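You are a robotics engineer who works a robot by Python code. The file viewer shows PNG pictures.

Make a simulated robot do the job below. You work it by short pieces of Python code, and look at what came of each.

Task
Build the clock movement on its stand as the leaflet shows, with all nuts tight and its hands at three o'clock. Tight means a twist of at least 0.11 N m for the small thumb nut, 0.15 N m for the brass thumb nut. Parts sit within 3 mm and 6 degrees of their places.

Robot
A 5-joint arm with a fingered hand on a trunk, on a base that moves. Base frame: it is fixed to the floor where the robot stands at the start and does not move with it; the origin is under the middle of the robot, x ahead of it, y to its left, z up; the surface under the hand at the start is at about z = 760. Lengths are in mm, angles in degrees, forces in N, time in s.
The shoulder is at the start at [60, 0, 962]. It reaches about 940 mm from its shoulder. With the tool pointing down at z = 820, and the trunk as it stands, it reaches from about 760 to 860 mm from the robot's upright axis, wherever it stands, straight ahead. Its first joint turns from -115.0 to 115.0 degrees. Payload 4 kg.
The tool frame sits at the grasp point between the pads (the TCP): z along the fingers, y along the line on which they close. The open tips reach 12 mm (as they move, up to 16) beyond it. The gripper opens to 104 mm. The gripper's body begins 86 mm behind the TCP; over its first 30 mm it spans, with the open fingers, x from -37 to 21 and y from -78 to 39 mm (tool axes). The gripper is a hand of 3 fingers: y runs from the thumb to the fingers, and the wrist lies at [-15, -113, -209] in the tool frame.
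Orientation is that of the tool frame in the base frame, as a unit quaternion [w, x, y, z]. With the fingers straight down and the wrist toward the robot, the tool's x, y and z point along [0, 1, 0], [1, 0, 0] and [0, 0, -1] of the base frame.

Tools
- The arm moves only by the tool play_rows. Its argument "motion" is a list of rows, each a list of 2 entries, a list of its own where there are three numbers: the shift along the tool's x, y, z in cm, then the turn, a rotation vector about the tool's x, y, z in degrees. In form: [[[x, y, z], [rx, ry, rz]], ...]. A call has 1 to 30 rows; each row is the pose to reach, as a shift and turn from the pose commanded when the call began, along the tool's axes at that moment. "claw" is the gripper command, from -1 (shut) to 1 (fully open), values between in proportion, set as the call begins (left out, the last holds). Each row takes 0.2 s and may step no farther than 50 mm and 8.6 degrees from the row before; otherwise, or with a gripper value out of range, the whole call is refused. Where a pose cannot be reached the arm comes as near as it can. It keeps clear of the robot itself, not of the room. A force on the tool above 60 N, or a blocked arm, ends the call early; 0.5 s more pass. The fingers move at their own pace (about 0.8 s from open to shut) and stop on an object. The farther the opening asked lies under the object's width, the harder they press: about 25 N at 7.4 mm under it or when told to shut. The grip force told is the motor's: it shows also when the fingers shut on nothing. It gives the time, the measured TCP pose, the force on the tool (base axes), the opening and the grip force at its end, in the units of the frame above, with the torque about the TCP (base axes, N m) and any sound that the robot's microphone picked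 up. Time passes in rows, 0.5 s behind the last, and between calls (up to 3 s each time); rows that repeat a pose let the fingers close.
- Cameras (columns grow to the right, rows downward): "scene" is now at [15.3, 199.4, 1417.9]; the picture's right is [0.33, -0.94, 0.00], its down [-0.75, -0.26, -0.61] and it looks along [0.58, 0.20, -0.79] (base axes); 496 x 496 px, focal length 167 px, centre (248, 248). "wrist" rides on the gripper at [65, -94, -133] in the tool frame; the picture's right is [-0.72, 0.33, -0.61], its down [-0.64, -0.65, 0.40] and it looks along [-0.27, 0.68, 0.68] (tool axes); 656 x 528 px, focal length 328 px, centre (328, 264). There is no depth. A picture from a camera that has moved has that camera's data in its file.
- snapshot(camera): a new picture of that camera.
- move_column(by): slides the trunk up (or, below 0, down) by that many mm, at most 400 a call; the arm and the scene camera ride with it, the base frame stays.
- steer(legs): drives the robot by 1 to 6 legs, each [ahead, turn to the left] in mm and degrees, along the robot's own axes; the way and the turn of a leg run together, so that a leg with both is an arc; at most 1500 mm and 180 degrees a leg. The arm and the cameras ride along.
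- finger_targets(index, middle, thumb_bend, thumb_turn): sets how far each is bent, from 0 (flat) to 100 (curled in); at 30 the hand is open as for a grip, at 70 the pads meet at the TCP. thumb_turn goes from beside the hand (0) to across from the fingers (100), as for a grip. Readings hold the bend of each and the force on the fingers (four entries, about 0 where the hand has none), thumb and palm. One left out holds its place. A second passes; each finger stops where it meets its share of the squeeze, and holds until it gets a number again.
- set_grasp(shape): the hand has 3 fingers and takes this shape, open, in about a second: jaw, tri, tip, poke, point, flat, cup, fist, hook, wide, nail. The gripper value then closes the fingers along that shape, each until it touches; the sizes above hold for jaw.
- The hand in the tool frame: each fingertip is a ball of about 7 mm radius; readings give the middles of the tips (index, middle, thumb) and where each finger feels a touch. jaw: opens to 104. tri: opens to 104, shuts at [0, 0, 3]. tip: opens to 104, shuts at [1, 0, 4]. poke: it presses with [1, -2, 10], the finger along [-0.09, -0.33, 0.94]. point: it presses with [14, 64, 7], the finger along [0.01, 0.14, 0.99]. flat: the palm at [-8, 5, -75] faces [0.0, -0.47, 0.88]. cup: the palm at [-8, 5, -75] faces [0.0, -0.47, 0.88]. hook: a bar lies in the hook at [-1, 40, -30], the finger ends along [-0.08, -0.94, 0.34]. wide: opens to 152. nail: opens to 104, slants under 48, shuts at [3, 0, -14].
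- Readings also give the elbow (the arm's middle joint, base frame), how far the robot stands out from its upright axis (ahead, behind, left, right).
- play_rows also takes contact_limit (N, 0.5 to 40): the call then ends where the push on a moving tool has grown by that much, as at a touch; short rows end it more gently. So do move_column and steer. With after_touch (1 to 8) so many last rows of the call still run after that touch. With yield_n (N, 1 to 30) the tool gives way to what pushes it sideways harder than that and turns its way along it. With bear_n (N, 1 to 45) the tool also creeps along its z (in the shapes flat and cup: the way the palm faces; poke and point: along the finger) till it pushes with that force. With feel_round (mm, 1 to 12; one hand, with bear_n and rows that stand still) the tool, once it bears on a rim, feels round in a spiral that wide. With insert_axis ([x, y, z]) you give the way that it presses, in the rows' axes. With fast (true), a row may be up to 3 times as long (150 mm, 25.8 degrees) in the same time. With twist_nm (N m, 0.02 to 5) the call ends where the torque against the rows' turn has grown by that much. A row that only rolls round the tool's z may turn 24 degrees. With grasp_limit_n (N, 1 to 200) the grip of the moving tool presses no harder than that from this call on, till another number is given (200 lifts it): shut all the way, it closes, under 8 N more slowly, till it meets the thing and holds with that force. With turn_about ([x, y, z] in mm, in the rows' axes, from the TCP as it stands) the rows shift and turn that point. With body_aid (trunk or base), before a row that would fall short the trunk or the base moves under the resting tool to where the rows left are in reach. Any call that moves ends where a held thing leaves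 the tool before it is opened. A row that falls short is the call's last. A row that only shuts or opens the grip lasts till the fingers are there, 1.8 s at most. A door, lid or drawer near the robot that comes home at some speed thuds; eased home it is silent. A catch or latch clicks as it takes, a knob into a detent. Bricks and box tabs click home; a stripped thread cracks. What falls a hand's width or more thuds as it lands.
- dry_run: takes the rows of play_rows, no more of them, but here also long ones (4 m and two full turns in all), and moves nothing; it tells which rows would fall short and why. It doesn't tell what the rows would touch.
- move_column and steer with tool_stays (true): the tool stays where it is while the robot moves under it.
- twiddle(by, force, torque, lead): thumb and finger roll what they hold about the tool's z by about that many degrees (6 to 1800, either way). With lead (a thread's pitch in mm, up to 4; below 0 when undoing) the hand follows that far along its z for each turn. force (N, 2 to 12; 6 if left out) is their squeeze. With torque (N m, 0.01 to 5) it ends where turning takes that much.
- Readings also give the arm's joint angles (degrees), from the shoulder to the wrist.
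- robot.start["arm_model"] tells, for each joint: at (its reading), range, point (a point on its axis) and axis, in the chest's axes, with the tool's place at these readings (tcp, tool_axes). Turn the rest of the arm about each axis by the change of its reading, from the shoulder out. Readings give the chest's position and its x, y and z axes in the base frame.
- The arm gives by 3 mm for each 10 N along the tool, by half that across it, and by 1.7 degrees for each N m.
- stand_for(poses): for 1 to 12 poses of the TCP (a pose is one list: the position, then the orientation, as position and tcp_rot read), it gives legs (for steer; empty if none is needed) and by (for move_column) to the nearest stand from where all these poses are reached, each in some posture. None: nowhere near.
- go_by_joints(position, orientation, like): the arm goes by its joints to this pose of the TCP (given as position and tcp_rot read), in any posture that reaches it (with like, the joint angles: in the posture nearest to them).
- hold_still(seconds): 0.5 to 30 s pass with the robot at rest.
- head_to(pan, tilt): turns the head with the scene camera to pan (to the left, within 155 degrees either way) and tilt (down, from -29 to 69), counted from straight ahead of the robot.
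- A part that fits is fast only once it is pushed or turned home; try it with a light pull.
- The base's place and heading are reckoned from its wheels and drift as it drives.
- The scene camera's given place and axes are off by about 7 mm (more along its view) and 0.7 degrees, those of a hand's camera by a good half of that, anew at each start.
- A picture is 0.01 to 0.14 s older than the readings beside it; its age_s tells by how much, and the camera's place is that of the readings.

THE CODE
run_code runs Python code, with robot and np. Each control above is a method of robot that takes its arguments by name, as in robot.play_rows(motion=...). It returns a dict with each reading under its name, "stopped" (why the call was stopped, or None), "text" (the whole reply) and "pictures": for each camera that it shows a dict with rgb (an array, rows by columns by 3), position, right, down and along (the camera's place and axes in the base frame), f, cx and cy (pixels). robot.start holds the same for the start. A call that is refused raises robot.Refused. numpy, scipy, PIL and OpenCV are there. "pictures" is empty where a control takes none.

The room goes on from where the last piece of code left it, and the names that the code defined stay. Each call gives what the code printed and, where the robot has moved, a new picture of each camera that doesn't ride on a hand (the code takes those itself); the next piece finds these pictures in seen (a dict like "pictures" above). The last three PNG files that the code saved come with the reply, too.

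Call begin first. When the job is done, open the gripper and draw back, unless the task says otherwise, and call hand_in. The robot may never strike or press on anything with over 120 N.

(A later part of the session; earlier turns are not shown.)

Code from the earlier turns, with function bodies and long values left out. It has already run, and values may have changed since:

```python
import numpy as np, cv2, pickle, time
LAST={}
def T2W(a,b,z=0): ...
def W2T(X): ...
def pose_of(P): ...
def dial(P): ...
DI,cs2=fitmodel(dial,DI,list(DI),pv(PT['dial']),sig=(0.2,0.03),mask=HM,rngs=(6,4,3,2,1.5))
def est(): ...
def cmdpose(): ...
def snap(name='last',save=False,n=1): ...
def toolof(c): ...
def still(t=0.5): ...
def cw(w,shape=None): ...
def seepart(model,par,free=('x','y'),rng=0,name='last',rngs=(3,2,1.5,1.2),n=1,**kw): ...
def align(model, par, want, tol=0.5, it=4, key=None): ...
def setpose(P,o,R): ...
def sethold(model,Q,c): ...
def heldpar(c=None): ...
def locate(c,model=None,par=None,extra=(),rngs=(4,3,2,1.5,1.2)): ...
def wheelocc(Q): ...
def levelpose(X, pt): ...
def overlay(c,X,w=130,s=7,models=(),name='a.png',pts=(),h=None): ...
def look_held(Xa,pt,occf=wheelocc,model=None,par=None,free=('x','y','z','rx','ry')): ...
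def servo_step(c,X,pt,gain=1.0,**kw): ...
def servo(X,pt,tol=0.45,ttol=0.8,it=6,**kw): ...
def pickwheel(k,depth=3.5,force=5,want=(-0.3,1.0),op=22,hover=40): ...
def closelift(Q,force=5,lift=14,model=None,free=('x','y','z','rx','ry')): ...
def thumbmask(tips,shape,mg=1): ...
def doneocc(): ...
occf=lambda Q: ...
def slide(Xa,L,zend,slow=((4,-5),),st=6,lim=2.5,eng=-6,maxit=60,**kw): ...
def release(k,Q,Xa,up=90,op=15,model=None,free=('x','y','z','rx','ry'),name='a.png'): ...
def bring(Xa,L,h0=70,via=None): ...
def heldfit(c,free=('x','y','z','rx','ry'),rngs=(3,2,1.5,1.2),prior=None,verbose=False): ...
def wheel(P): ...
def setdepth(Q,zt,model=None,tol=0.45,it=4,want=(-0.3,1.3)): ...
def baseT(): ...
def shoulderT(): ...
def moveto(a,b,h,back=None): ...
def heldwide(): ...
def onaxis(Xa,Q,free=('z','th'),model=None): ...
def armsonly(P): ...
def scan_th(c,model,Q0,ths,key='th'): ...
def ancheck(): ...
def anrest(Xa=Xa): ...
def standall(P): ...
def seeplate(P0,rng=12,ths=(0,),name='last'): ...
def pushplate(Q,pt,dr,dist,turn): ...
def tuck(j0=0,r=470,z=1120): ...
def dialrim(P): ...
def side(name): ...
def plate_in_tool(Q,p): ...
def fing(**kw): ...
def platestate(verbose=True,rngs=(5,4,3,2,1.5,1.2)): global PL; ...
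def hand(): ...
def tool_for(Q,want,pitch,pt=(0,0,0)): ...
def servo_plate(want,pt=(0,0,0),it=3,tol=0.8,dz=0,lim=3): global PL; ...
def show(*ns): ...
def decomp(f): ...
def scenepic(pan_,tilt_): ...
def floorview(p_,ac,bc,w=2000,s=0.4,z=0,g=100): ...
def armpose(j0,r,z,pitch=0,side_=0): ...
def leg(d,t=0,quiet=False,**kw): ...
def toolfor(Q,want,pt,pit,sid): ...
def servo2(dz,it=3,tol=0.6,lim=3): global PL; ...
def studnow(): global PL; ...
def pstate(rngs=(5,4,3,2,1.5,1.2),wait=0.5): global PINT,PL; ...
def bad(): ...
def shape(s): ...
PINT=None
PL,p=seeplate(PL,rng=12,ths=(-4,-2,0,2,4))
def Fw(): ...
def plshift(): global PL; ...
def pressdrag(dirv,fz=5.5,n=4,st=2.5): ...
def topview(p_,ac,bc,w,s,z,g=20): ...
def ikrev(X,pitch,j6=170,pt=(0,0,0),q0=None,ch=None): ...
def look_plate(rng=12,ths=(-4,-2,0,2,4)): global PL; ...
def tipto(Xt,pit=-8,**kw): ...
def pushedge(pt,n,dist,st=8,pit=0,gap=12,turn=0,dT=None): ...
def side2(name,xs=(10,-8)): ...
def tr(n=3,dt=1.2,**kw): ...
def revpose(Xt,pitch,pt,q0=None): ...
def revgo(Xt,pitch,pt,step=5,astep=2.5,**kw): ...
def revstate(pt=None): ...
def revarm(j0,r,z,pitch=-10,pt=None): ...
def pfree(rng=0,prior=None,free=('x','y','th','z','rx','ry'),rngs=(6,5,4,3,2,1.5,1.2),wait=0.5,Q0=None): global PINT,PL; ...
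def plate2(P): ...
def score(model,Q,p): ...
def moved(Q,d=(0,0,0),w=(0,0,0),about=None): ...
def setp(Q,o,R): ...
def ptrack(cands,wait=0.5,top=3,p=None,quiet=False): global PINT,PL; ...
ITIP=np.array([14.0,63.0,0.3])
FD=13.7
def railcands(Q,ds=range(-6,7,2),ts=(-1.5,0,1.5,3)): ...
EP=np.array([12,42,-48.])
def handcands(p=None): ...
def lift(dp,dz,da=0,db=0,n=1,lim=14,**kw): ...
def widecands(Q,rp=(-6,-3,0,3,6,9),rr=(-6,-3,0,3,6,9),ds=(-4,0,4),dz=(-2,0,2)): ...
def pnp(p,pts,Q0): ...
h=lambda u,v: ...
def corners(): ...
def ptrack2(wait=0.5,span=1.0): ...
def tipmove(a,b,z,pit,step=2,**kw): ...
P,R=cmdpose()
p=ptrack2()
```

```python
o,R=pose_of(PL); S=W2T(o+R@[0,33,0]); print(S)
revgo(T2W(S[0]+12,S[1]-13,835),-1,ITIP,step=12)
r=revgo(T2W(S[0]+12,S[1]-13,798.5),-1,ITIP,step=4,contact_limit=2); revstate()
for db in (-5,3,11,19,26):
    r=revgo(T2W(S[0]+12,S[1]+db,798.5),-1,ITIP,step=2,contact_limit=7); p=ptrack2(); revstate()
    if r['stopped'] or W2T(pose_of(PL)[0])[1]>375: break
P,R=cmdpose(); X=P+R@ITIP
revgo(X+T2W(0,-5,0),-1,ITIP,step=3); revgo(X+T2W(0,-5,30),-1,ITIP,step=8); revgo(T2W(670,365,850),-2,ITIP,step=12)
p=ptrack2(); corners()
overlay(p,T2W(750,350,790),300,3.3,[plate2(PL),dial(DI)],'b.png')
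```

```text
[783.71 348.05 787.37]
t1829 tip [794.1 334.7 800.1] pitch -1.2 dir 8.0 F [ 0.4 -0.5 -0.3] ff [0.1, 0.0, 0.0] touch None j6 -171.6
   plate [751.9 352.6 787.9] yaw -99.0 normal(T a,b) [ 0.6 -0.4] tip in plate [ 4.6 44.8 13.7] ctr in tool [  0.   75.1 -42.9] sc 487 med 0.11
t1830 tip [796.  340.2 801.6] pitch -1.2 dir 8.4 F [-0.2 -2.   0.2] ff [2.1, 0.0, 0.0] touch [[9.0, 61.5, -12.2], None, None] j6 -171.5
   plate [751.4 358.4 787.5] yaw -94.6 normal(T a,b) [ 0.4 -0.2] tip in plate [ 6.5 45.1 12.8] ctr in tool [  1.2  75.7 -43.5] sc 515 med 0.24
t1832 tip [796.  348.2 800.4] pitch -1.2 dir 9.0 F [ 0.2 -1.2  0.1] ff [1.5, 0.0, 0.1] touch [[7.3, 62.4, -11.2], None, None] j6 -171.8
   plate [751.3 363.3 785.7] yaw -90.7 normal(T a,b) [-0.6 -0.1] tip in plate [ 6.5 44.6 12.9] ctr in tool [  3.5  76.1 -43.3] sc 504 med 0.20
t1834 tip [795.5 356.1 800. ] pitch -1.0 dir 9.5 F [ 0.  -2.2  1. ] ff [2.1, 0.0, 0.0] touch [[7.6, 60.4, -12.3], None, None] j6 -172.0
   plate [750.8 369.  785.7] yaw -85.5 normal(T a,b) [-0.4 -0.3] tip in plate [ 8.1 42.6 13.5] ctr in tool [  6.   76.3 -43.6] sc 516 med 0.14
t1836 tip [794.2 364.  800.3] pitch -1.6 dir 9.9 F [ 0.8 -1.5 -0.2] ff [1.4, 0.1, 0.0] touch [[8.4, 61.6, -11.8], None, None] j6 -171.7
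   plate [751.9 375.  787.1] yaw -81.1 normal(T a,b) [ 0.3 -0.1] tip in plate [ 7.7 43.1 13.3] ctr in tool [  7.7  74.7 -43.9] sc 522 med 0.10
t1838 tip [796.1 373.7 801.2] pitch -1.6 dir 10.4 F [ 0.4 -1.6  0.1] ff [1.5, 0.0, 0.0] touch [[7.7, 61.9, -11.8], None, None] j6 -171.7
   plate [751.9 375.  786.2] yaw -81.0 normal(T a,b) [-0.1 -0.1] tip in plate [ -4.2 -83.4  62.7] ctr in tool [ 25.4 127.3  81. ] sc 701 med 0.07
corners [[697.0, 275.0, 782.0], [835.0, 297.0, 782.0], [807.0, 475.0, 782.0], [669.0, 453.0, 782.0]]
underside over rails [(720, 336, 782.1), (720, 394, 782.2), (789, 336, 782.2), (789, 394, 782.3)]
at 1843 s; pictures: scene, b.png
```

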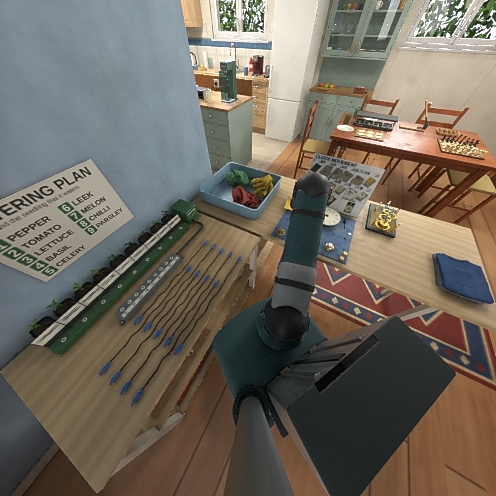

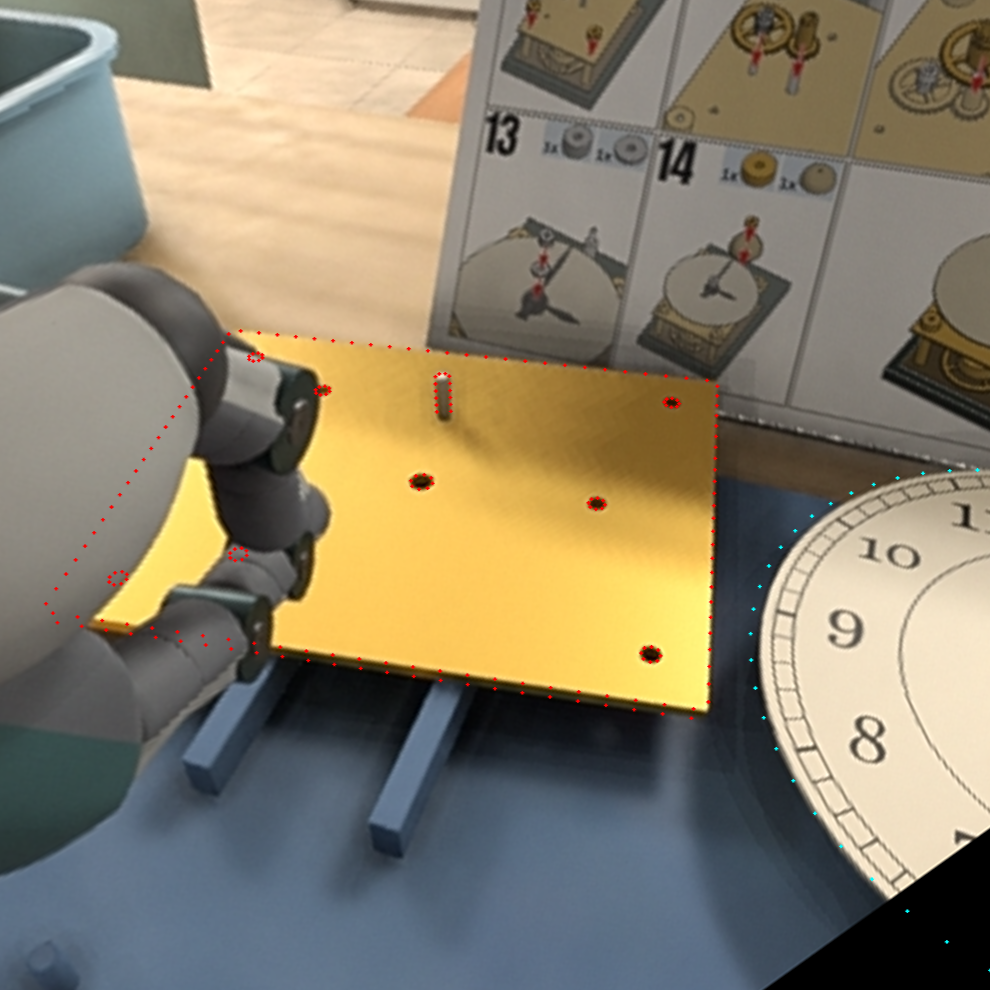

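```python
def tipin():
    P,Rt=est(); return PINT[1].T@(ITIP-PINT[0])
revgo(T2W(666,367,800),7-FD,ITIP,step=10); revgo(T2W(668,367.5,782),7-FD,ITIP,step=4,contact_limit=2)
r=revgo(T2W(669,367.5,772),7-FD,ITIP,step=1,contact_limit=1.0); p=ptrack2(span=0.5); revstate()
P,R=cmdpose(); Xc=W2T(P+R@ITIP); Xc[2]=W2T(est()[0]+est()[1]@ITIP)[2]+0.5; print(Xc)
for i in range(12):
    t=tipin(); d=min(9,-17.0-t[1])
    if d<1.5: break
    Xc[0]+=d; Xc[1]=np.clip(Xc[1]+d*0.16+0.5*(t[0]+3),368,377)
    r=revgo(T2W(*Xc),7-FD,ITIP,step=2.5,contact_limit=7); p=ptrack2(span=0.7); revstate()
    if r['stopped'] or LAST['finger forces'][1]>0.8 or LAST['finger forces'][4]>0.8 or W2T(pose_of(PL)[0])[0]>781: break
corners()
overlay(p,T2W(750,365,790),240,4,[plate2(PL)],'b.png')
```

```text
STOPPED stopped in row 10: the force on the tool changed by as much as was asked; the commanded pose now lies on the row's line, as far along as the tool got
   plate [751.7 375.1 786.6] yaw -81.0 normal(T a,b) [ 0.  -0.1] tip in plate [ -6.4 -83.8  -9.9] ctr in tool [18.7 61.2 85.1] sc 747 med 0.06
t1849 tip [668.4 368.4 777.2] pitch -7.0 dir 12.0 F [-0.4  0.2  1.5] ff [1.4, 0.1, 0.0] touch [[14.2, 67.2, -17.6], None, None] j6 -171.4
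[668.35 367.32 776.25]
   plate [751.6 374.8 787.2] yaw -81.0 normal(T a,b) [-0. -0.] tip in plate [ -5.1 -75.6 -10.2] ctr in tool [18.  61.6 75.5] sc 738 med 0.07
t1851 tip [676.2 368.3 777.6] pitch -7.0 dir 11.9 F [-0.4  0.   1. ] ff [0.6, 0.0, 0.1] touch [[15.5, 69.0, -18.4], None, None] j6 -171.4
   plate [751.8 374.5 786.7] yaw -81.1 normal(T a,b) [-0.  -0.1] tip in plate [ -3.1 -66.3 -11.3] ctr in tool [15.6 59.7 67.5] sc 709 med 0.07
t1852 tip [686.  367.5 776.1] pitch -6.7 dir 11.8 F [-0.1  0.3  0.3] ff [0.6, 0.0, 0.0] touch [[14.3, 60.3, -3.1], None, None] j6 -171.5
   plate [751.9 373.9 786.6] yaw -81.1 normal(T a,b) [-0.  -0.1] tip in plate [ -2.1 -57.7 -10.3] ctr in tool [15.7 57.7 59.2] sc 686 med 0.06
t1854 tip [694.5 367.1 776.9] pitch -6.5 dir 11.7 F [-1.3  0.   1.1] ff [4.0, 0.1, 0.1] touch [[14.8, 64.1, -15.3], None, None] j6 -171.6
   plate [757.7 375.1 786.4] yaw -81.6 normal(T a,b) [ 0.  -0.1] tip in plate [ -2.4 -54.5 -10.7] ctr in tool [16.4 57.9 55.3] sc 731 med 0.07
t1856 tip [704.3 368.7 776.3] pitch -6.3 dir 11.7 F [-3.6 -1.2  2.1] ff [7.7, 0.1, 0.1] touch [[14.2, 63.1, -16.7], None, None] j6 -171.6
   plate [767.4 376.9 786.7] yaw -82.4 normal(T a,b) [ 0.3 -0.1] tip in plate [ -2.8 -54.7 -11.6] ctr in tool [17.6 57.3 55.6] sc 764 med 0.06
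t1858 tip [713.6 372.4 776.2] pitch -6.5 dir 11.8 F [-2.8 -0.4 -0.1] ff [5.2, 0.1, 0.0] touch [[13.2, 56.3, -16.2], None, None] j6 -171.5
   plate [766.9 376.4 786.6] yaw -82.5 normal(T a,b) [1. 0.] tip in plate [ -3.7 -45.6 -12.1] ctr in tool [16.9 56.  47.1] sc 724 med 0.06
t1859 tip [722.1 374.5 775.5] pitch -6.4 dir 11.7 F [-3.4  0.2  2.6] ff [7.2, 0.0, 0.1] touch [[14.2, 62.1, -19.4], None, None] j6 -171.5
   plate [767.5 376.6 787.5] yaw -82.5 normal(T a,b) [ 2.6 -0.1] tip in plate [ -3.1 -36.  -14.8] ctr in tool [16.2 54.6 37.9] sc 733 med 0.07
t1861 tip [731.3 374.8 775. ] pitch -6.5 dir 11.6 F [-1.3 -0.3  0.2] ff [5.2, 0.0, 0.0] touch [[13.6, 49.8, -30.7], None, None] j6 -171.6
   plate [775.1 377.3 788.5] yaw -82.8 normal(T a,b) [ 3.1 -0. ] tip in plate [ -3.1 -34.5 -13.3] ctr in tool [16.5 54.8 36. ] sc 721 med 0.07
t1863 tip [740.4 375.4 777.6] pitch -6.6 dir 11.5 F [-2.1 -0.2  0.3] ff [3.9, 0.1, 0.0] touch [[14.7, 70.6, -3.4], None, None] j6 -171.5
   plate [776.5 378.1 788.1] yaw -84.6 normal(T a,b) [ 5.1 -0. ] tip in plate [ -1.5 -25.6 -14.1] ctr in tool [15.9 53.3 28.6] sc 682 med 0.09
t1865 tip [750.7 377.  776.6] pitch -6.6 dir 11.5 F [-1.6  0.3  1. ] ff [4.5, 0.1, 0.1] touch [[15.2, 68.3, -16.4], None, None] j6 -171.5
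   plate [778.2 378.  788.6] yaw -85.8 normal(T a,b) [7.7 0.1] tip in plate [  0.8 -18.5 -15. ] ctr in tool [12.9 52.7 21.9] sc 572 med 0.09
t1866 tip [759.  375.3 776.8] pitch -6.6 dir 11.2 F [-2.6  0.7  0.6] ff [4.3, 0.0, 0.0] touch [[11.0, 38.9, -49.2], None, None] j6 -171.5
corners [[715.0, 283.0, 793.0], [853.0, 293.0, 774.0], [841.0, 473.0, 776.0], [702.0, 463.0, 795.0]]
underside over rails [(720, 336, 792.5), (720, 394, 792.4), (789, 336, 783.1), (789, 394, 783.0)]
at 1866 s; pictures: scene, b.png
```

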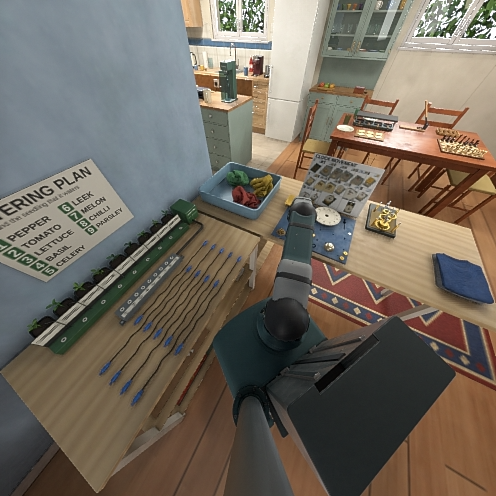

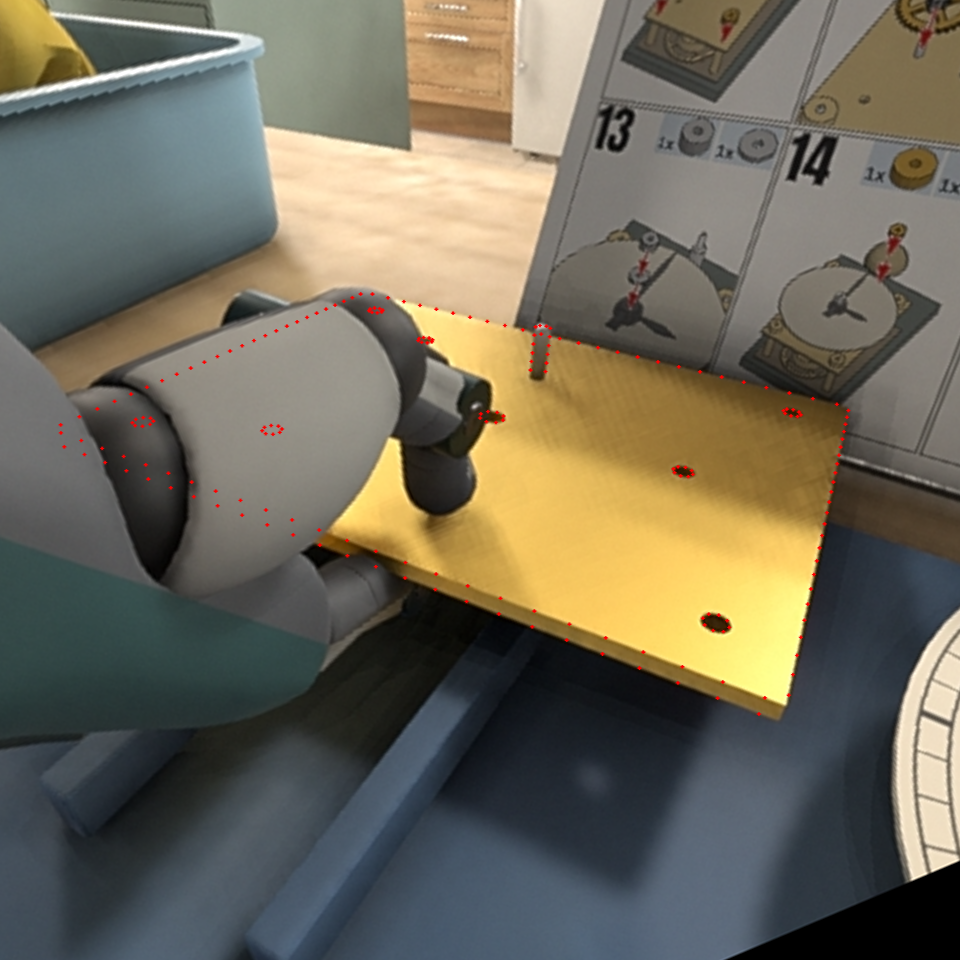

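```python
P,R=cmdpose(); X=W2T(P+R@ITIP); print(X)
p=tipmove(X[0],X[1],X[2]+3,-7.5)
p=tipmove(X[0],X[1]+4,X[2]+3,-7.5)
fing(middle=90); still(1.0); hand(); p=ptrack2(span=0.5)
def lift(dp,dz,da=0,db=0,n=1,**kw):
    for i in range(n):
        P,R=cmdpose(); X=P+R@EP; pit=np.degrees(np.arcsin(-R[2,2]))
        r=revgo(X+T2W(da,db,dz),pit+dp,EP,step=2,astep=1.2,**kw)
        p=ptrack2(); revstate(); print('     ',LAST['fingertips'],LAST['bend'])
        if r['stopped']: break
    return p
p=lift(-3,0.8,da=-0.5,n=3); corners()
overlay(p,T2W(750,365,790),240,4,[plate2(PL)],'b.png')
```

```text
[758.26 377.   776.25]
   plate [778.6 379.2 788.9] yaw -86.3 normal(T a,b) [ 8.6 -0. ] tip in plate [  0.4 -17.8 -12.7] ctr in tool [13.3 54.8 21.2] sc 564 med 0.09
t1868 tip [760.  377.2 779.6] pitch -7.6 dir 11.2 F [-1.4  0.3 -1.2] ff [2.0, 0.0, 0.0] touch [[12.7, 39.3, -48.6], None, None] j6 -171.4
corners [[715.0, 285.0, 794.0], [853.0, 294.0, 774.0], [841.0, 473.0, 775.0], [703.0, 465.0, 796.0]]
underside over rails [(720, 336, 793.7), (720, 394, 793.7), (789, 336, 783.2), (789, 394, 783.3)]
   plate [779.3 378.5 789.5] yaw -87.6 normal(T a,b) [10.  0.] tip in plate [ -0.9 -17.9 -16.3] ctr in tool [15.8 54.1 21.4] sc 568 med 0.08
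t1869 tip [759.6 378.4 776.5] pitch -7.5 dir 11.4 F [-0.5 -0.8 -1.4] ff [2.1, 0.0, 0.1] touch [[12.4, 37.0, -47.6], None, None] j6 -171.5
corners [[713.0, 286.0, 797.0], [851.0, 291.0, 773.0], [844.0, 471.0, 774.0], [706.0, 466.0, 798.0]]
underside over rails [(720, 336, 795.9), (720, 394, 795.9), (789, 336, 783.7), (789, 394, 783.7)]
{'middle': 90} -> [28.0, 91.0, 98.0, 87.0] ff [3.4, 1.5, 0.0, 0.1, 0.0, 0.1] gf 2.0 tips [[14.1, 64.6, -0.3], [-8.6, -13.2, -41.5], [17.9, 30.9, -26.2]] touch [[12.0, 38.1, -48.6], [-10.2, 38.2, -46.1], None] F [-0.5, -1.4, -0.5] None
w 27.8 gf 1.0 ff [2.4, 0.4, 0.0] tips [[14.1, 64.6, -0.3], [-9.4, -13.9, -39.5], [17.9, 30.9, -26.2]] touch [[11.8, 37.8, -48.4], [-9.4, 37.4, -45.6], None] F [-0.02, -1.33, -1.39] M [-0.02, -0.05, 0.04]
   plate [779.3 378.5 789.2] yaw -87.7 normal(T a,b) [8.8 0. ] tip in plate [ -0.8 -18.3 -15.7] ctr in tool [15.7 54.4 21.5] sc 601 med 0.08
   plate [778.7 380.4 789. ] yaw -87.6 normal(T a,b) [ 8.5 -0.1] tip in plate [ -1.5 -18.6 -13.5] ctr in tool [16.8 57.5 21.4] sc 592 med 0.10
t1874 tip [758.  381.6 779.5] pitch -10.6 dir 11.5 F [-0.3 -1.5 -1.8] ff [2.6, 0.0, 0.1] touch [[11.9, 38.5, -47.7], None, None] j6 -171.5
      [[14.1, 64.6, -0.3], [-9.5, -13.8, -38.2], [17.9, 30.9, -26.2]] [27.0, 90.0, 98.0, 87.0]
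   plate [778.4 380.2 789.4] yaw -87.5 normal(T a,b) [ 9.6 -0.1] tip in plate [ -0.3 -20.3 -11.3] ctr in tool [17.6 62.8 20.6] sc 552 med 0.10
t1875 tip [756.8 379.9 781.7] pitch -13.5 dir 11.5 F [ 0.1 -1.7 -2. ] ff [3.4, 0.0, 0.0] touch [[11.1, 63.1, 1.2], None, None] j6 -171.5
      [[15.5, 65.5, -2.4], [-9.5, -13.8, -38.2], [17.9, 30.9, -26.2]] [26.0, 90.0, 98.0, 87.0]
   plate [778.1 379.8 789. ] yaw -87.5 normal(T a,b) [ 9.9 -0. ] tip in plate [ -0.8 -19.4  -9.7] ctr in tool [18.4 66.6 19.8] sc 519 med 0.09
t1876 tip [757.4 380.1 783.3] pitch -16.5 dir 11.5 F [ 0.4 -1.3 -3.3] ff [4.2, 0.1, 0.0] touch [[13.6, 64.3, 0.2], None, None] j6 -171.4
      [[15.7, 67.1, -1.7], [-9.5, -13.8, -38.2], [17.9, 30.9, -26.2]] [25.0, 90.0, 98.0, 87.0]
corners [[712.0, 287.0, 797.0], [850.0, 293.0, 772.0], [843.0, 473.0, 774.0], [705.0, 467.0, 798.0]]
underside over rails [(720, 336, 795.2), (720, 394, 795.2), (789, 336, 783.0), (789, 394, 783.1)]
at 1877 s; pictures: scene, b.png
```

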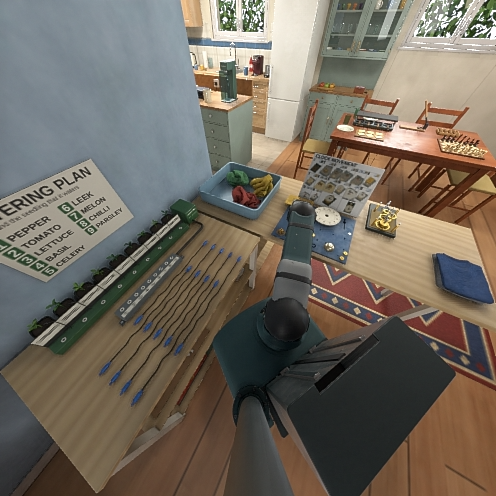

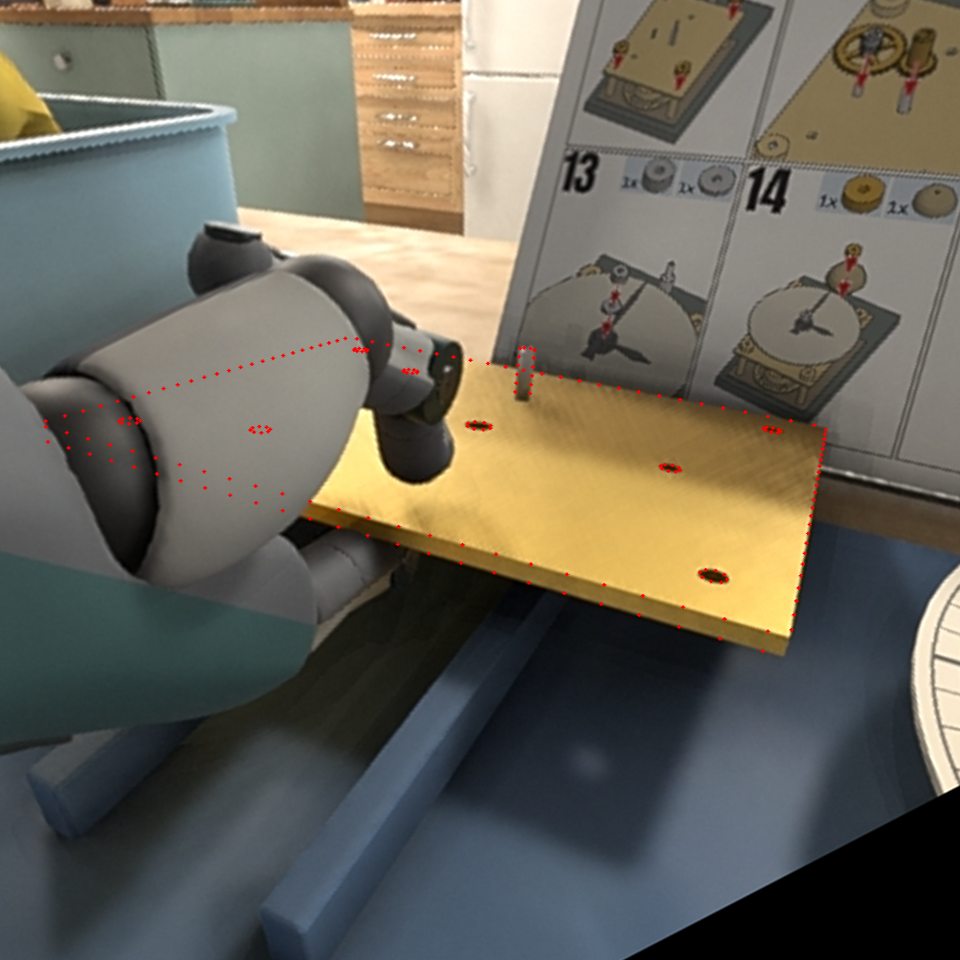

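```python
p=lift(-2,2.2,da=-0.7,n=5); corners()
overlay(p,T2W(750,365,800),240,4,[plate2(PL)],'b.png')
```

```text
plate [778.5 380.5 790.1] yaw -88.1 normal(T a,b) [14.1 -0. ] tip in plate [ -1.7 -20.   -9.1] ctr in tool [18.9 70.3 19.6] sc 474 med 0.11
t1878 tip [757.  381.5 786.7] pitch -18.3 dir 11.5 F [ 0.3 -1.  -3.2] ff [5.4, 0.3, 0.0] touch [[12.6, 66.3, -0.2], None, None] j6 -171.5
      [[14.5, 68.0, -1.9], [-9.6, -14.2, -39.3], [17.9, 30.9, -26.2]] [24.0, 90.0, 98.0, 87.0]
   plate [779.5 379.9 790.7] yaw -88.7 normal(T a,b) [16.9 -0.1] tip in plate [ -1.3 -21.6  -8.5] ctr in tool [19.4 74.6 19.2] sc 456 med 0.14
t1879 tip [756.3 381.4 789.3] pitch -20.2 dir 11.5 F [ 0.  -0.2 -2. ] ff [4.9, 0.4, 0.4] touch [[14.6, 66.2, 0.0], [-8.8, 35.4, -36.1], [20.1, 36.8, -32.2]] j6 -171.3
      [[14.6, 69.1, -2.8], [-8.9, -14.1, -38.8], [17.9, 30.9, -26.2]] [22.0, 90.0, 98.0, 87.0]
STOPPED stopped in row 2: the held thing left the tool; the commanded pose is now the measured one
   plate [779.  380.1 791.3] yaw -88.8 normal(T a,b) [16.7 -0.1] tip in plate [ -1.2 -22.2  -8.8] ctr in tool [19.5 75.  19.9] sc 453 med 0.13
t1881 tip [755.6 381.1 791. ] pitch -20.8 dir 11.5 F [0.4 0.1 0.4] ff [4.1, 0.1, 0.4] touch [[13.7, 65.7, -0.2], None, [19.0, 36.3, -31.7]] j6 -171.4
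      [[14.6, 69.1, -2.8], [-9.4, -13.5, -38.4], [17.9, 30.9, -26.2]] [22.0, 90.0, 98.0, 87.0]
corners [[713.0, 289.0, 807.0], [846.0, 291.0, 766.0], [843.0, 471.0, 768.0], [709.0, 469.0, 809.0]]
underside over rails [(720, 336, 805.2), (720, 394, 805.2), (789, 336, 784.1), (789, 394, 784.1)]
at 1881 s; pictures: scene, b.png
```

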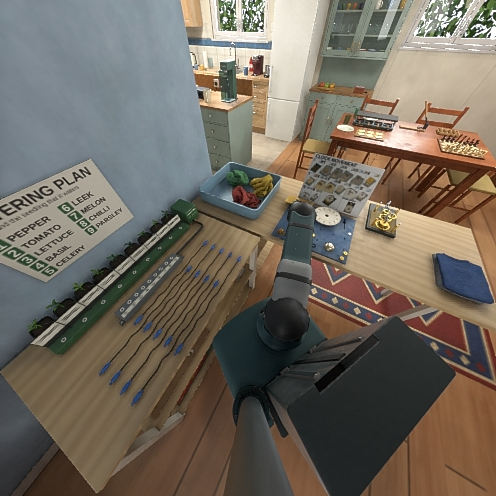

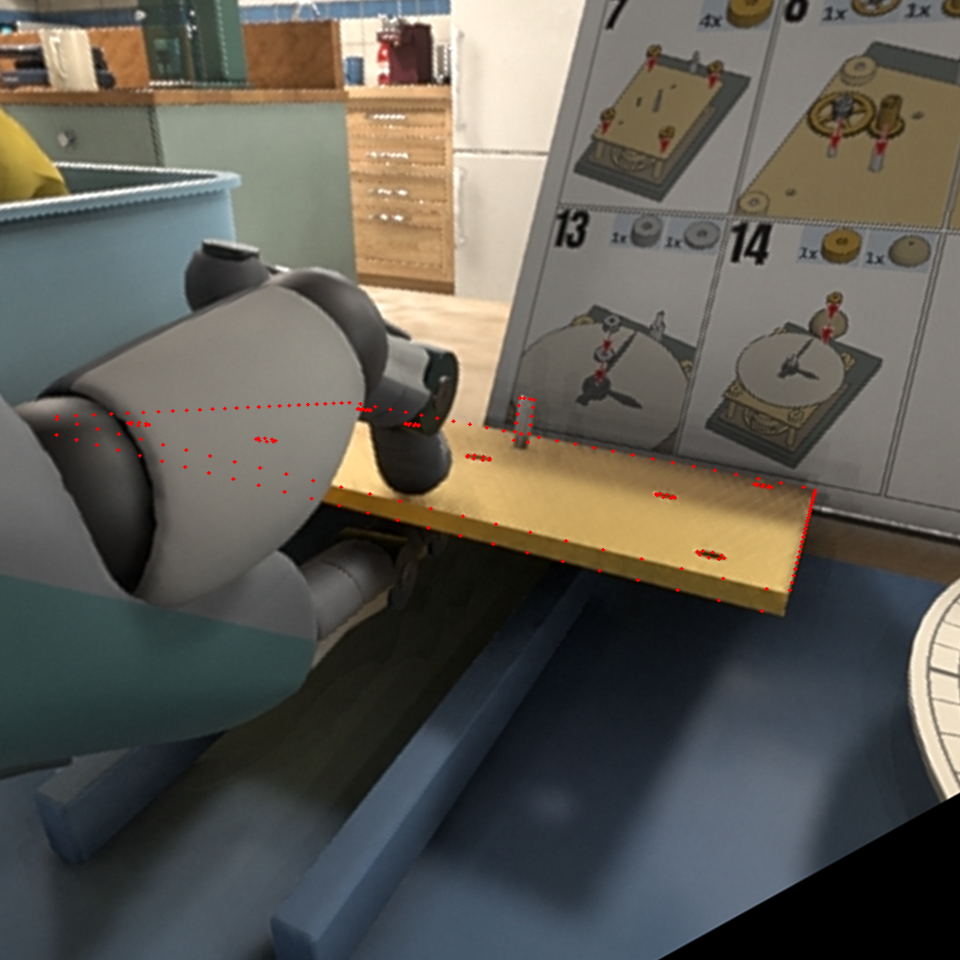

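```python
p=lift(1.0,5,da=-1,n=1)
for k in (30,36):
    r=fing(index=k); still(1.0); p=ptrack2(); revstate(); print('     ',LAST['fingertips'],LAST['bend']); corners()
overlay(p,T2W(750,365,800),240,4,[plate2(PL)],'b.png')
```

```text
plate [779.7 380.  792.6] yaw -88.9 normal(T a,b) [20.8 -0.2] tip in plate [ -0.9 -22.1  -9. ] ctr in tool [20.  77.7 19.6] sc 455 med 0.17
t1882 tip [756.  381.  792.7] pitch -19.9 dir 11.5 F [ 1.3 -0.  -5.1] ff [5.5, 0.0, 1.1] touch [[13.6, 68.5, -0.3], None, [18.1, 35.5, -31.4]] j6 -171.5
      [[15.1, 70.8, -2.7], [-9.4, -13.5, -38.4], [17.8, 30.6, -26.9]] [22.0, 90.0, 98.0, 87.0]
{'index': 30} -> [20.0, 90.0, 97.0, 87.0] ff [6.0, 0.1, 0.0, 0.1, 1.8, 0.0] gf 3.9 tips [[6.2, 70.8, -3.6], [-9.4, -13.5, -38.4], [18.5, 30.6, -25.7]] touch [[4.6, 67.1, -0.3], None, [18.6, 34.3, -31.7]] F [-0.5, 0.3, -4.0] None
   plate [783.9 383.6 791.2] yaw -92.4 normal(T a,b) [21.1 -0.2] tip in plate [ -3.7 -29.9  -9.7] ctr in tool [17.1 81.3 24.2] sc 388 med 0.13
t1884 tip [752.6 389.1 793.8] pitch -19.7 dir 11.6 F [-0.2 -0.6 -4.6] ff [6.1, 0.2, 1.7] touch [[5.1, 68.2, -0.7], None, [19.6, 35.5, -29.7]] j6 -171.7
      [[6.2, 70.8, -3.6], [-9.4, -13.5, -38.4], [18.5, 30.6, -25.7]] [20.0, 90.0, 97.0, 87.0]
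corners [[714.0, 297.0, 814.0], [844.0, 291.0, 763.0], [851.0, 470.0, 760.0], [721.0, 477.0, 812.0]]
underside over rails [(720, 336, 812.1), (720, 394, 812.2), (789, 336, 784.7), (789, 394, 784.9)]
{'index': 36} -> [22.0, 90.0, 96.0, 86.0] ff [10.0, 0.1, 0.1, 0.0, 4.5, 0.0] gf 7.2 tips [[7.1, 68.7, -2.0], [-9.4, -13.5, -38.4], [18.8, 28.1, -25.0]] touch [[7.1, 64.3, 1.1], None, [19.6, 33.7, -28.5]] F [2.0, 0.7, -6.3] None
   plate [785.7 383.2 790.6] yaw -92.7 normal(T a,b) [22.4 -1.4] tip in plate [ -4.3 -31.   -9.5] ctr in tool [17.9 81.3 26.3] sc 403 med 0.14
t1887 tip [754.  389.7 794.9] pitch -19.5 dir 11.6 F [ 0.9  0.3 -6.1] ff [10.1, 0.0, 4.6] touch [[5.3, 64.6, 0.5], None, [18.6, 33.0, -28.9]] j6 -171.7
      [[5.8, 69.5, -1.7], [-9.4, -13.5, -38.4], [18.8, 28.1, -25.0]] [22.0, 90.0, 96.0, 86.0]
corners [[715.0, 297.0, 814.0], [844.0, 290.0, 759.0], [853.0, 470.0, 760.0], [724.0, 476.0, 815.0]]
underside over rails [(720, 336, 812.8), (720, 394, 814.4), (789, 336, 783.6), (789, 394, 785.1)]
at 1887 s; pictures: scene, b.png
```

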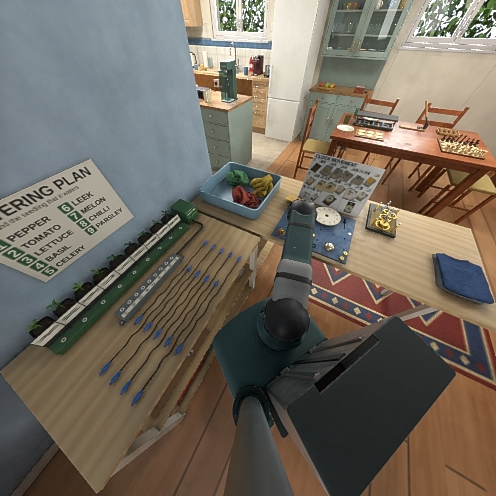

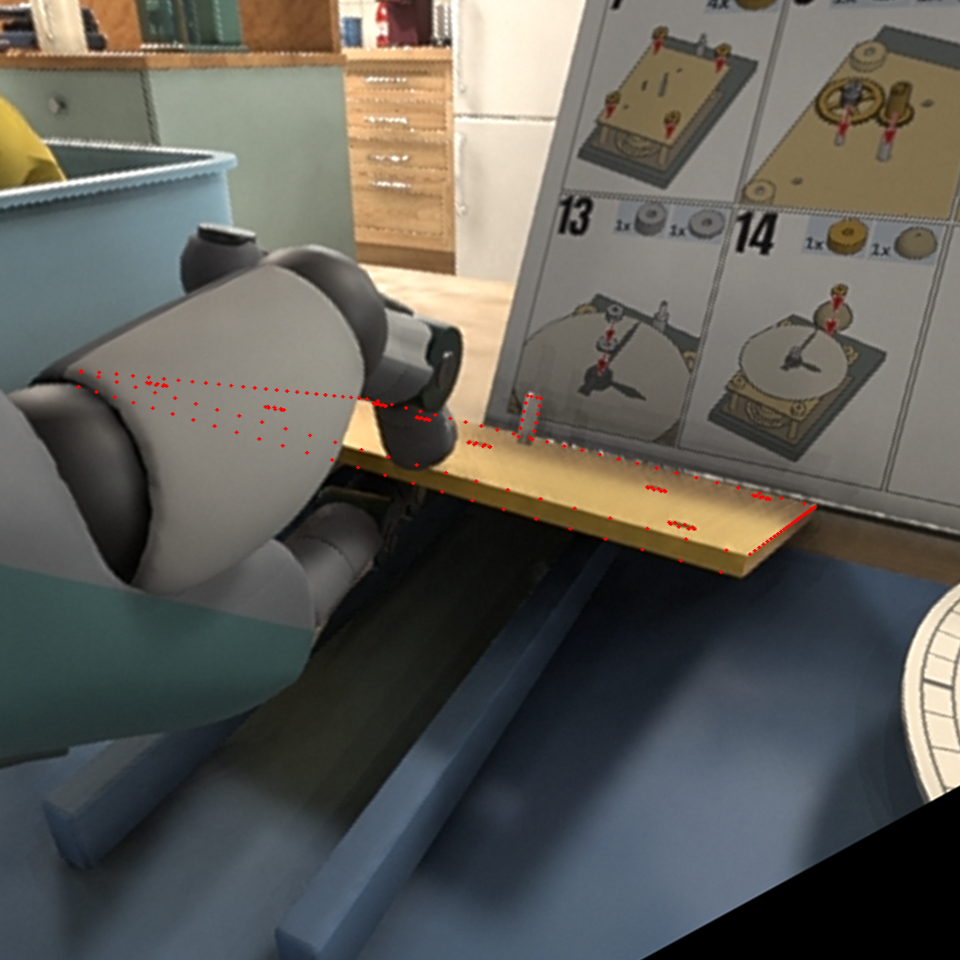

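```python
P,R=cmdpose(); X=W2T(P+R@ITIP); print(X)
p=tipmove(X[0]-3,X[1]-3,X[2]-1,-15)
fing(index=27); p=ptrack2(); revstate(); corners()
p=tipmove(X[0]-6,X[1]-9,X[2]-8,-10)
overlay(p,T2W(750,365,800),240,4,[plate2(PL)],'b.png')
```

```text
[755.32 380.76 801.92]
   plate [780.9 382.6 792. ] yaw -90.0 normal(T a,b) [22.9 -0.4] tip in plate [ -4.6 -30.6  -9.2] ctr in tool [15.7 76.9 27.7] sc 442 med 0.20
t1889 tip [749.3 387.5 796.8] pitch -14.8 dir 11.4 F [ 1.   0.8 -5.9] ff [9.0, 0.2, 3.8] touch [[5.1, 63.3, 0.8], None, [19.4, 32.3, -28.6]] j6 -171.4
corners [[715.0, 293.0, 816.0], [843.0, 293.0, 760.0], [844.0, 473.0, 761.0], [715.0, 473.0, 817.0]]
underside over rails [(720, 336, 813.9), (720, 394, 814.3), (789, 336, 783.8), (789, 394, 784.2)]
{'index': 27} -> [23.0, 90.0, 97.0, 86.0] ff [8.3, 0.1, 0.0, 0.0, 3.1, 0.0] gf 5.6 tips [[9.1, 68.1, -0.7], [-9.4, -13.5, -38.4], [19.5, 29.8, -26.0]] touch [[8.9, 64.6, 2.5], None, [18.3, 34.0, -30.7]] F [0.1, 2.0, -6.0] None
   plate [781.9 379.3 791. ] yaw -92.5 normal(T a,b) [21.8  0.1] tip in plate [ -3.7 -30.9  -9.6] ctr in tool [18.9 77.3 28.2] sc 441 med 0.17
t1890 tip [749.8 384.7 794.6] pitch -14.7 dir 11.4 F [ 1.   0.4 -5.8] ff [8.4, 0.0, 3.1] touch [[8.3, 64.4, 2.4], None, [18.5, 34.8, -30.2]] j6 -171.4
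corners [[712.0, 293.0, 815.0], [841.0, 286.0, 762.0], [849.0, 466.0, 759.0], [719.0, 472.0, 812.0]]
underside over rails [(720, 336, 812.1), (720, 394, 812.1), (789, 336, 783.8), (789, 394, 783.7)]
   plate [782.5 376.3 790.6] yaw -90.3 normal(T a,b) [20.  -0.1] tip in plate [ -3.3 -32.9  -8.9] ctr in tool [14.2 70.7 33.3] sc 499 med 0.12
t1892 tip [748.5 380.3 794.7] pitch -9.8 dir 11.0 F [ 0.8 -0.2 -3.3] ff [8.4, 0.0, 4.3] touch [[5.4, 58.0, 1.1], None, [18.5, 34.5, -29.5]] j6 -171.6
corners [[715.0, 287.0, 811.0], [846.0, 286.0, 762.0], [847.0, 466.0, 762.0], [716.0, 467.0, 811.0]]
underside over rails [(720, 336, 809.6), (720, 394, 809.7), (789, 336, 783.9), (789, 394, 784.0)]
at 1892 s; pictures: scene, b.png
```

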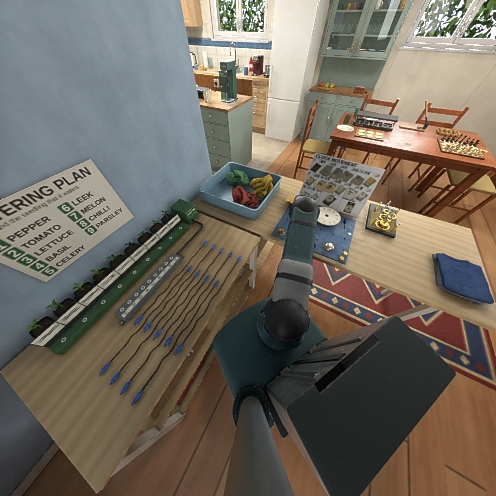

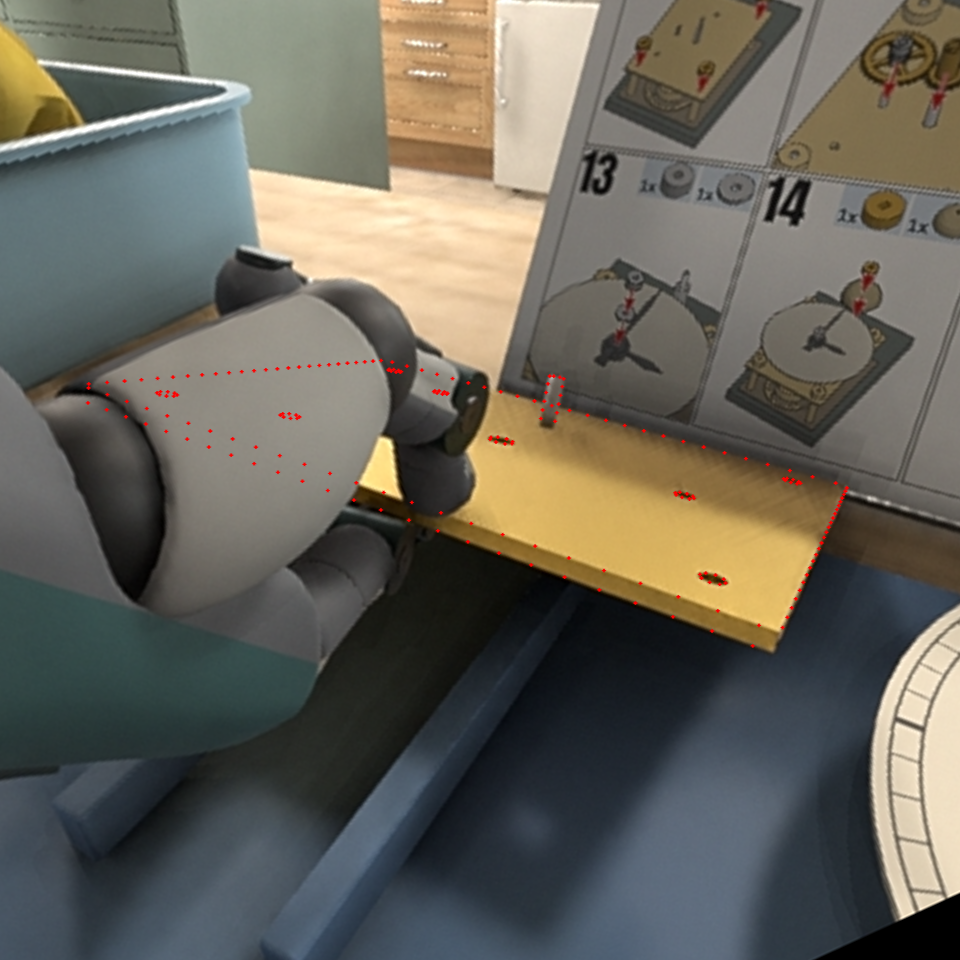

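```python
import time
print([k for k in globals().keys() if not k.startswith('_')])
r=still(0.5)
print(r['text'])
for n in ['tipmove','lift','tipin','revgo','revpose','ikrev','ptrack2','fing','claw']:
    try: show(n)
    except Exception as e: print(n,e)
```

```text
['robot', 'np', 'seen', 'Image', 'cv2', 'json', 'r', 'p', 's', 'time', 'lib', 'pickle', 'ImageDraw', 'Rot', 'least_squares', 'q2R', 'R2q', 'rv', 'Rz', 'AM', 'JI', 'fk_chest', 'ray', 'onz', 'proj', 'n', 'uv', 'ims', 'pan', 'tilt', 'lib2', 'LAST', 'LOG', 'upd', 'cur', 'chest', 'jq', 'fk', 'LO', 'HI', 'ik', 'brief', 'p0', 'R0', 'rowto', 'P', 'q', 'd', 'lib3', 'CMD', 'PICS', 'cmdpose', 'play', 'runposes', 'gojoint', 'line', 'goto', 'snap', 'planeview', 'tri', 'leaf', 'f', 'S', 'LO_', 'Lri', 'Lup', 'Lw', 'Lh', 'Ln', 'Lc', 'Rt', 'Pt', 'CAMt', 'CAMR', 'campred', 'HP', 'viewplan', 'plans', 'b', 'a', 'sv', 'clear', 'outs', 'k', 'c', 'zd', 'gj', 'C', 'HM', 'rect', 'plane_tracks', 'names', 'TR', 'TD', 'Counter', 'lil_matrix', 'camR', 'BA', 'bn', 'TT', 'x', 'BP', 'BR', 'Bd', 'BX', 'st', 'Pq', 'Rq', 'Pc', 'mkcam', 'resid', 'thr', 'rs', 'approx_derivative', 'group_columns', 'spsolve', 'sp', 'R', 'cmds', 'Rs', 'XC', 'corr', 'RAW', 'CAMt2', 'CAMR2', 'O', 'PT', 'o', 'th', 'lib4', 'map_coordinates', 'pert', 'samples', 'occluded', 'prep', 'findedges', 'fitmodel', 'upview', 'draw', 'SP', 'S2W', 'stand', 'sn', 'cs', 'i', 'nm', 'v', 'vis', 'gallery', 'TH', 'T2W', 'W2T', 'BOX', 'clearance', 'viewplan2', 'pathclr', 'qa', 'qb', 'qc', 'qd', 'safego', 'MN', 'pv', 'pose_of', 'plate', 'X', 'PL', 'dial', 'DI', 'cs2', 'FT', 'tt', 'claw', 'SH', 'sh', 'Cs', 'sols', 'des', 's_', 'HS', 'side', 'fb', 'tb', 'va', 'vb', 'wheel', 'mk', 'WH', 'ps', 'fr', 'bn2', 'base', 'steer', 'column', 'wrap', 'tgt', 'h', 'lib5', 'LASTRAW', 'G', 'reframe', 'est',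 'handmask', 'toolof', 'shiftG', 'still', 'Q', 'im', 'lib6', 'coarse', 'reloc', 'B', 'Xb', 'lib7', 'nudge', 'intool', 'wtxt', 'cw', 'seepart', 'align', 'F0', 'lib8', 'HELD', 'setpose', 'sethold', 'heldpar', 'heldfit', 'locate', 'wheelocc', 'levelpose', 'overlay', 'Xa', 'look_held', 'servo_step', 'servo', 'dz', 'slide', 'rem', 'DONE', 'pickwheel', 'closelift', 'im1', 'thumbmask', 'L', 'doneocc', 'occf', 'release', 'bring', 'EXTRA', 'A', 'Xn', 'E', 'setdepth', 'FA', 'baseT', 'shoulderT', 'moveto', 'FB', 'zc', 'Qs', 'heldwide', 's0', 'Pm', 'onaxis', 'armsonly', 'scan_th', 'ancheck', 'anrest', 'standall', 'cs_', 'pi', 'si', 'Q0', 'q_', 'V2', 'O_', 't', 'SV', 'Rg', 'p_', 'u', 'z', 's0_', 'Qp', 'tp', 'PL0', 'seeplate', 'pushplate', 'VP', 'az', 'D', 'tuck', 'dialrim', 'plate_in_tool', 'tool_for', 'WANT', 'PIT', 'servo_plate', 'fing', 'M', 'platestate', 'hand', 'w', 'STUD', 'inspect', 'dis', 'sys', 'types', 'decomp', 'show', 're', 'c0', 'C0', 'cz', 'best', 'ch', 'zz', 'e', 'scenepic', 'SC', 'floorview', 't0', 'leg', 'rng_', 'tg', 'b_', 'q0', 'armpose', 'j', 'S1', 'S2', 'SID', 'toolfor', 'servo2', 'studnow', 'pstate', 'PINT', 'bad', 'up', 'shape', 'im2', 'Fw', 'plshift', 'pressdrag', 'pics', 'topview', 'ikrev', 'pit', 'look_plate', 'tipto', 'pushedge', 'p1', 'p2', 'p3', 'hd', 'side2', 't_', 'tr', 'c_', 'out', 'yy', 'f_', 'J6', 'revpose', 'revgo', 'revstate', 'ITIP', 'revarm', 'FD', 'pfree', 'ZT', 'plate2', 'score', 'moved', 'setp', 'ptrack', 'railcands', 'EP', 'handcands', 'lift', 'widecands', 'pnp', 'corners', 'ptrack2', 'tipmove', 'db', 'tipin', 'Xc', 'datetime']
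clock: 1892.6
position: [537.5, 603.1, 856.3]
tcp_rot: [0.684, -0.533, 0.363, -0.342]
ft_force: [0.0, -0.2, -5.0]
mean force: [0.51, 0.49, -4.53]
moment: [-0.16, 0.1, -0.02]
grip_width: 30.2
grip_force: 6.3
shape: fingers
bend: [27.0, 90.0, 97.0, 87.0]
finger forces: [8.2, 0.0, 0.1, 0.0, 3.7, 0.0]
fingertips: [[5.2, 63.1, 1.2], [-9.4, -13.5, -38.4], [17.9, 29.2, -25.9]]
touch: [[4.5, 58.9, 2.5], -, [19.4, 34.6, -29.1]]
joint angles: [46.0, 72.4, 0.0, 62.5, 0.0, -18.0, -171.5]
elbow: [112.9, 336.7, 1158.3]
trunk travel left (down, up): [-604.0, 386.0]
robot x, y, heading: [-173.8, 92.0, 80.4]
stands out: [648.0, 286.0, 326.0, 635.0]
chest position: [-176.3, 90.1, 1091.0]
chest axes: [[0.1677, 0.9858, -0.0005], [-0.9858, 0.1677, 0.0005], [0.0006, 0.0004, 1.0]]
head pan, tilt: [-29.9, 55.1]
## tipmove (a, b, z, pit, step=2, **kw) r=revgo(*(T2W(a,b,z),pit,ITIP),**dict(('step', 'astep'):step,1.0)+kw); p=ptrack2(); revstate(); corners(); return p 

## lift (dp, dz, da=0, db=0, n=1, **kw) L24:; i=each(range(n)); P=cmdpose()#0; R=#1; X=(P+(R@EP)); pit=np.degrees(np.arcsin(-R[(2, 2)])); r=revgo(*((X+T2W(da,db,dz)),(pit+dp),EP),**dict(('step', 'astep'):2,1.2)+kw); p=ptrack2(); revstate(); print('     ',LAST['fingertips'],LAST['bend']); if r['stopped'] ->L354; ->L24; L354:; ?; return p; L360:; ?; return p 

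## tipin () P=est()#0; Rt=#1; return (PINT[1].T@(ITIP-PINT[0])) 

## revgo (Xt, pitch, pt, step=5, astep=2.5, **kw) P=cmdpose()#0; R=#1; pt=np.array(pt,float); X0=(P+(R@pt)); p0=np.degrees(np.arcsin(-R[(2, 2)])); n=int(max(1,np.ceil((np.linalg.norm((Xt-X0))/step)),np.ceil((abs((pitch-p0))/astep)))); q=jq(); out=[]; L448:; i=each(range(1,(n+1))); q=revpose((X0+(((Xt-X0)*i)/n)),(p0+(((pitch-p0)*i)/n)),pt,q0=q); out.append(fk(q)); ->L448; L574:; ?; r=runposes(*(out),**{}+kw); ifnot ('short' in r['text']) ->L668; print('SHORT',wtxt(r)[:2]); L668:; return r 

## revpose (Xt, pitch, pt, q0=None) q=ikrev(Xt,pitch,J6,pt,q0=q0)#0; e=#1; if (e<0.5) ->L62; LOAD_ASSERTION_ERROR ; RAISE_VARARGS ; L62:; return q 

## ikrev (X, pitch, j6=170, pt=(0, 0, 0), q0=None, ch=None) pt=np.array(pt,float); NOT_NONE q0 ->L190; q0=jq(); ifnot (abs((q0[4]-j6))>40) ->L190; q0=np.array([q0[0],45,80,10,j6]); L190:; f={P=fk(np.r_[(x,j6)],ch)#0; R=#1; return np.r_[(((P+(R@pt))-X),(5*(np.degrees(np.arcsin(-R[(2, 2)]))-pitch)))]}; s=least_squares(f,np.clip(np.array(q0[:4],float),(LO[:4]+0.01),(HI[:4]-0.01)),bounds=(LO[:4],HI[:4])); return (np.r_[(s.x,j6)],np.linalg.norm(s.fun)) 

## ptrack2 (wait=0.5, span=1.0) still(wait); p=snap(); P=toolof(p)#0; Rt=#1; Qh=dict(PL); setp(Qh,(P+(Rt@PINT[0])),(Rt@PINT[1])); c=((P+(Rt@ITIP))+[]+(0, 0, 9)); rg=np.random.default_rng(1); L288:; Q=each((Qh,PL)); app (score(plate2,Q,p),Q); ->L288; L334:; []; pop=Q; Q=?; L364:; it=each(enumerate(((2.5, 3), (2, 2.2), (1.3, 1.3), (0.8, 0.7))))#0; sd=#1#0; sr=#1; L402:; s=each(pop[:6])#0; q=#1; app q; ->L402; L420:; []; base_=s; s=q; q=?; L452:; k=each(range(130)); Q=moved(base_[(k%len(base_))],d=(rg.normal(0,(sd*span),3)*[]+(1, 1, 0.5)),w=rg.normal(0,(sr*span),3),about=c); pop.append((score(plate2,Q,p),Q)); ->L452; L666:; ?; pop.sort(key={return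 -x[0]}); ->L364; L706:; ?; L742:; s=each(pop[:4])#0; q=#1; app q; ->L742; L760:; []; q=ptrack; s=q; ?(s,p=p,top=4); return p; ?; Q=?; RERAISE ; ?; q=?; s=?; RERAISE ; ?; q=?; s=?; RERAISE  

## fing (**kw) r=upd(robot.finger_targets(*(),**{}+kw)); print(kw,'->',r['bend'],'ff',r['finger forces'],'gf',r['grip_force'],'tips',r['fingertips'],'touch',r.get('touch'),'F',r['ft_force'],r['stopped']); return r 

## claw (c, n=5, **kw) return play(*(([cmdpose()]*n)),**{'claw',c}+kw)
at 1893 s; pictures: scene
```

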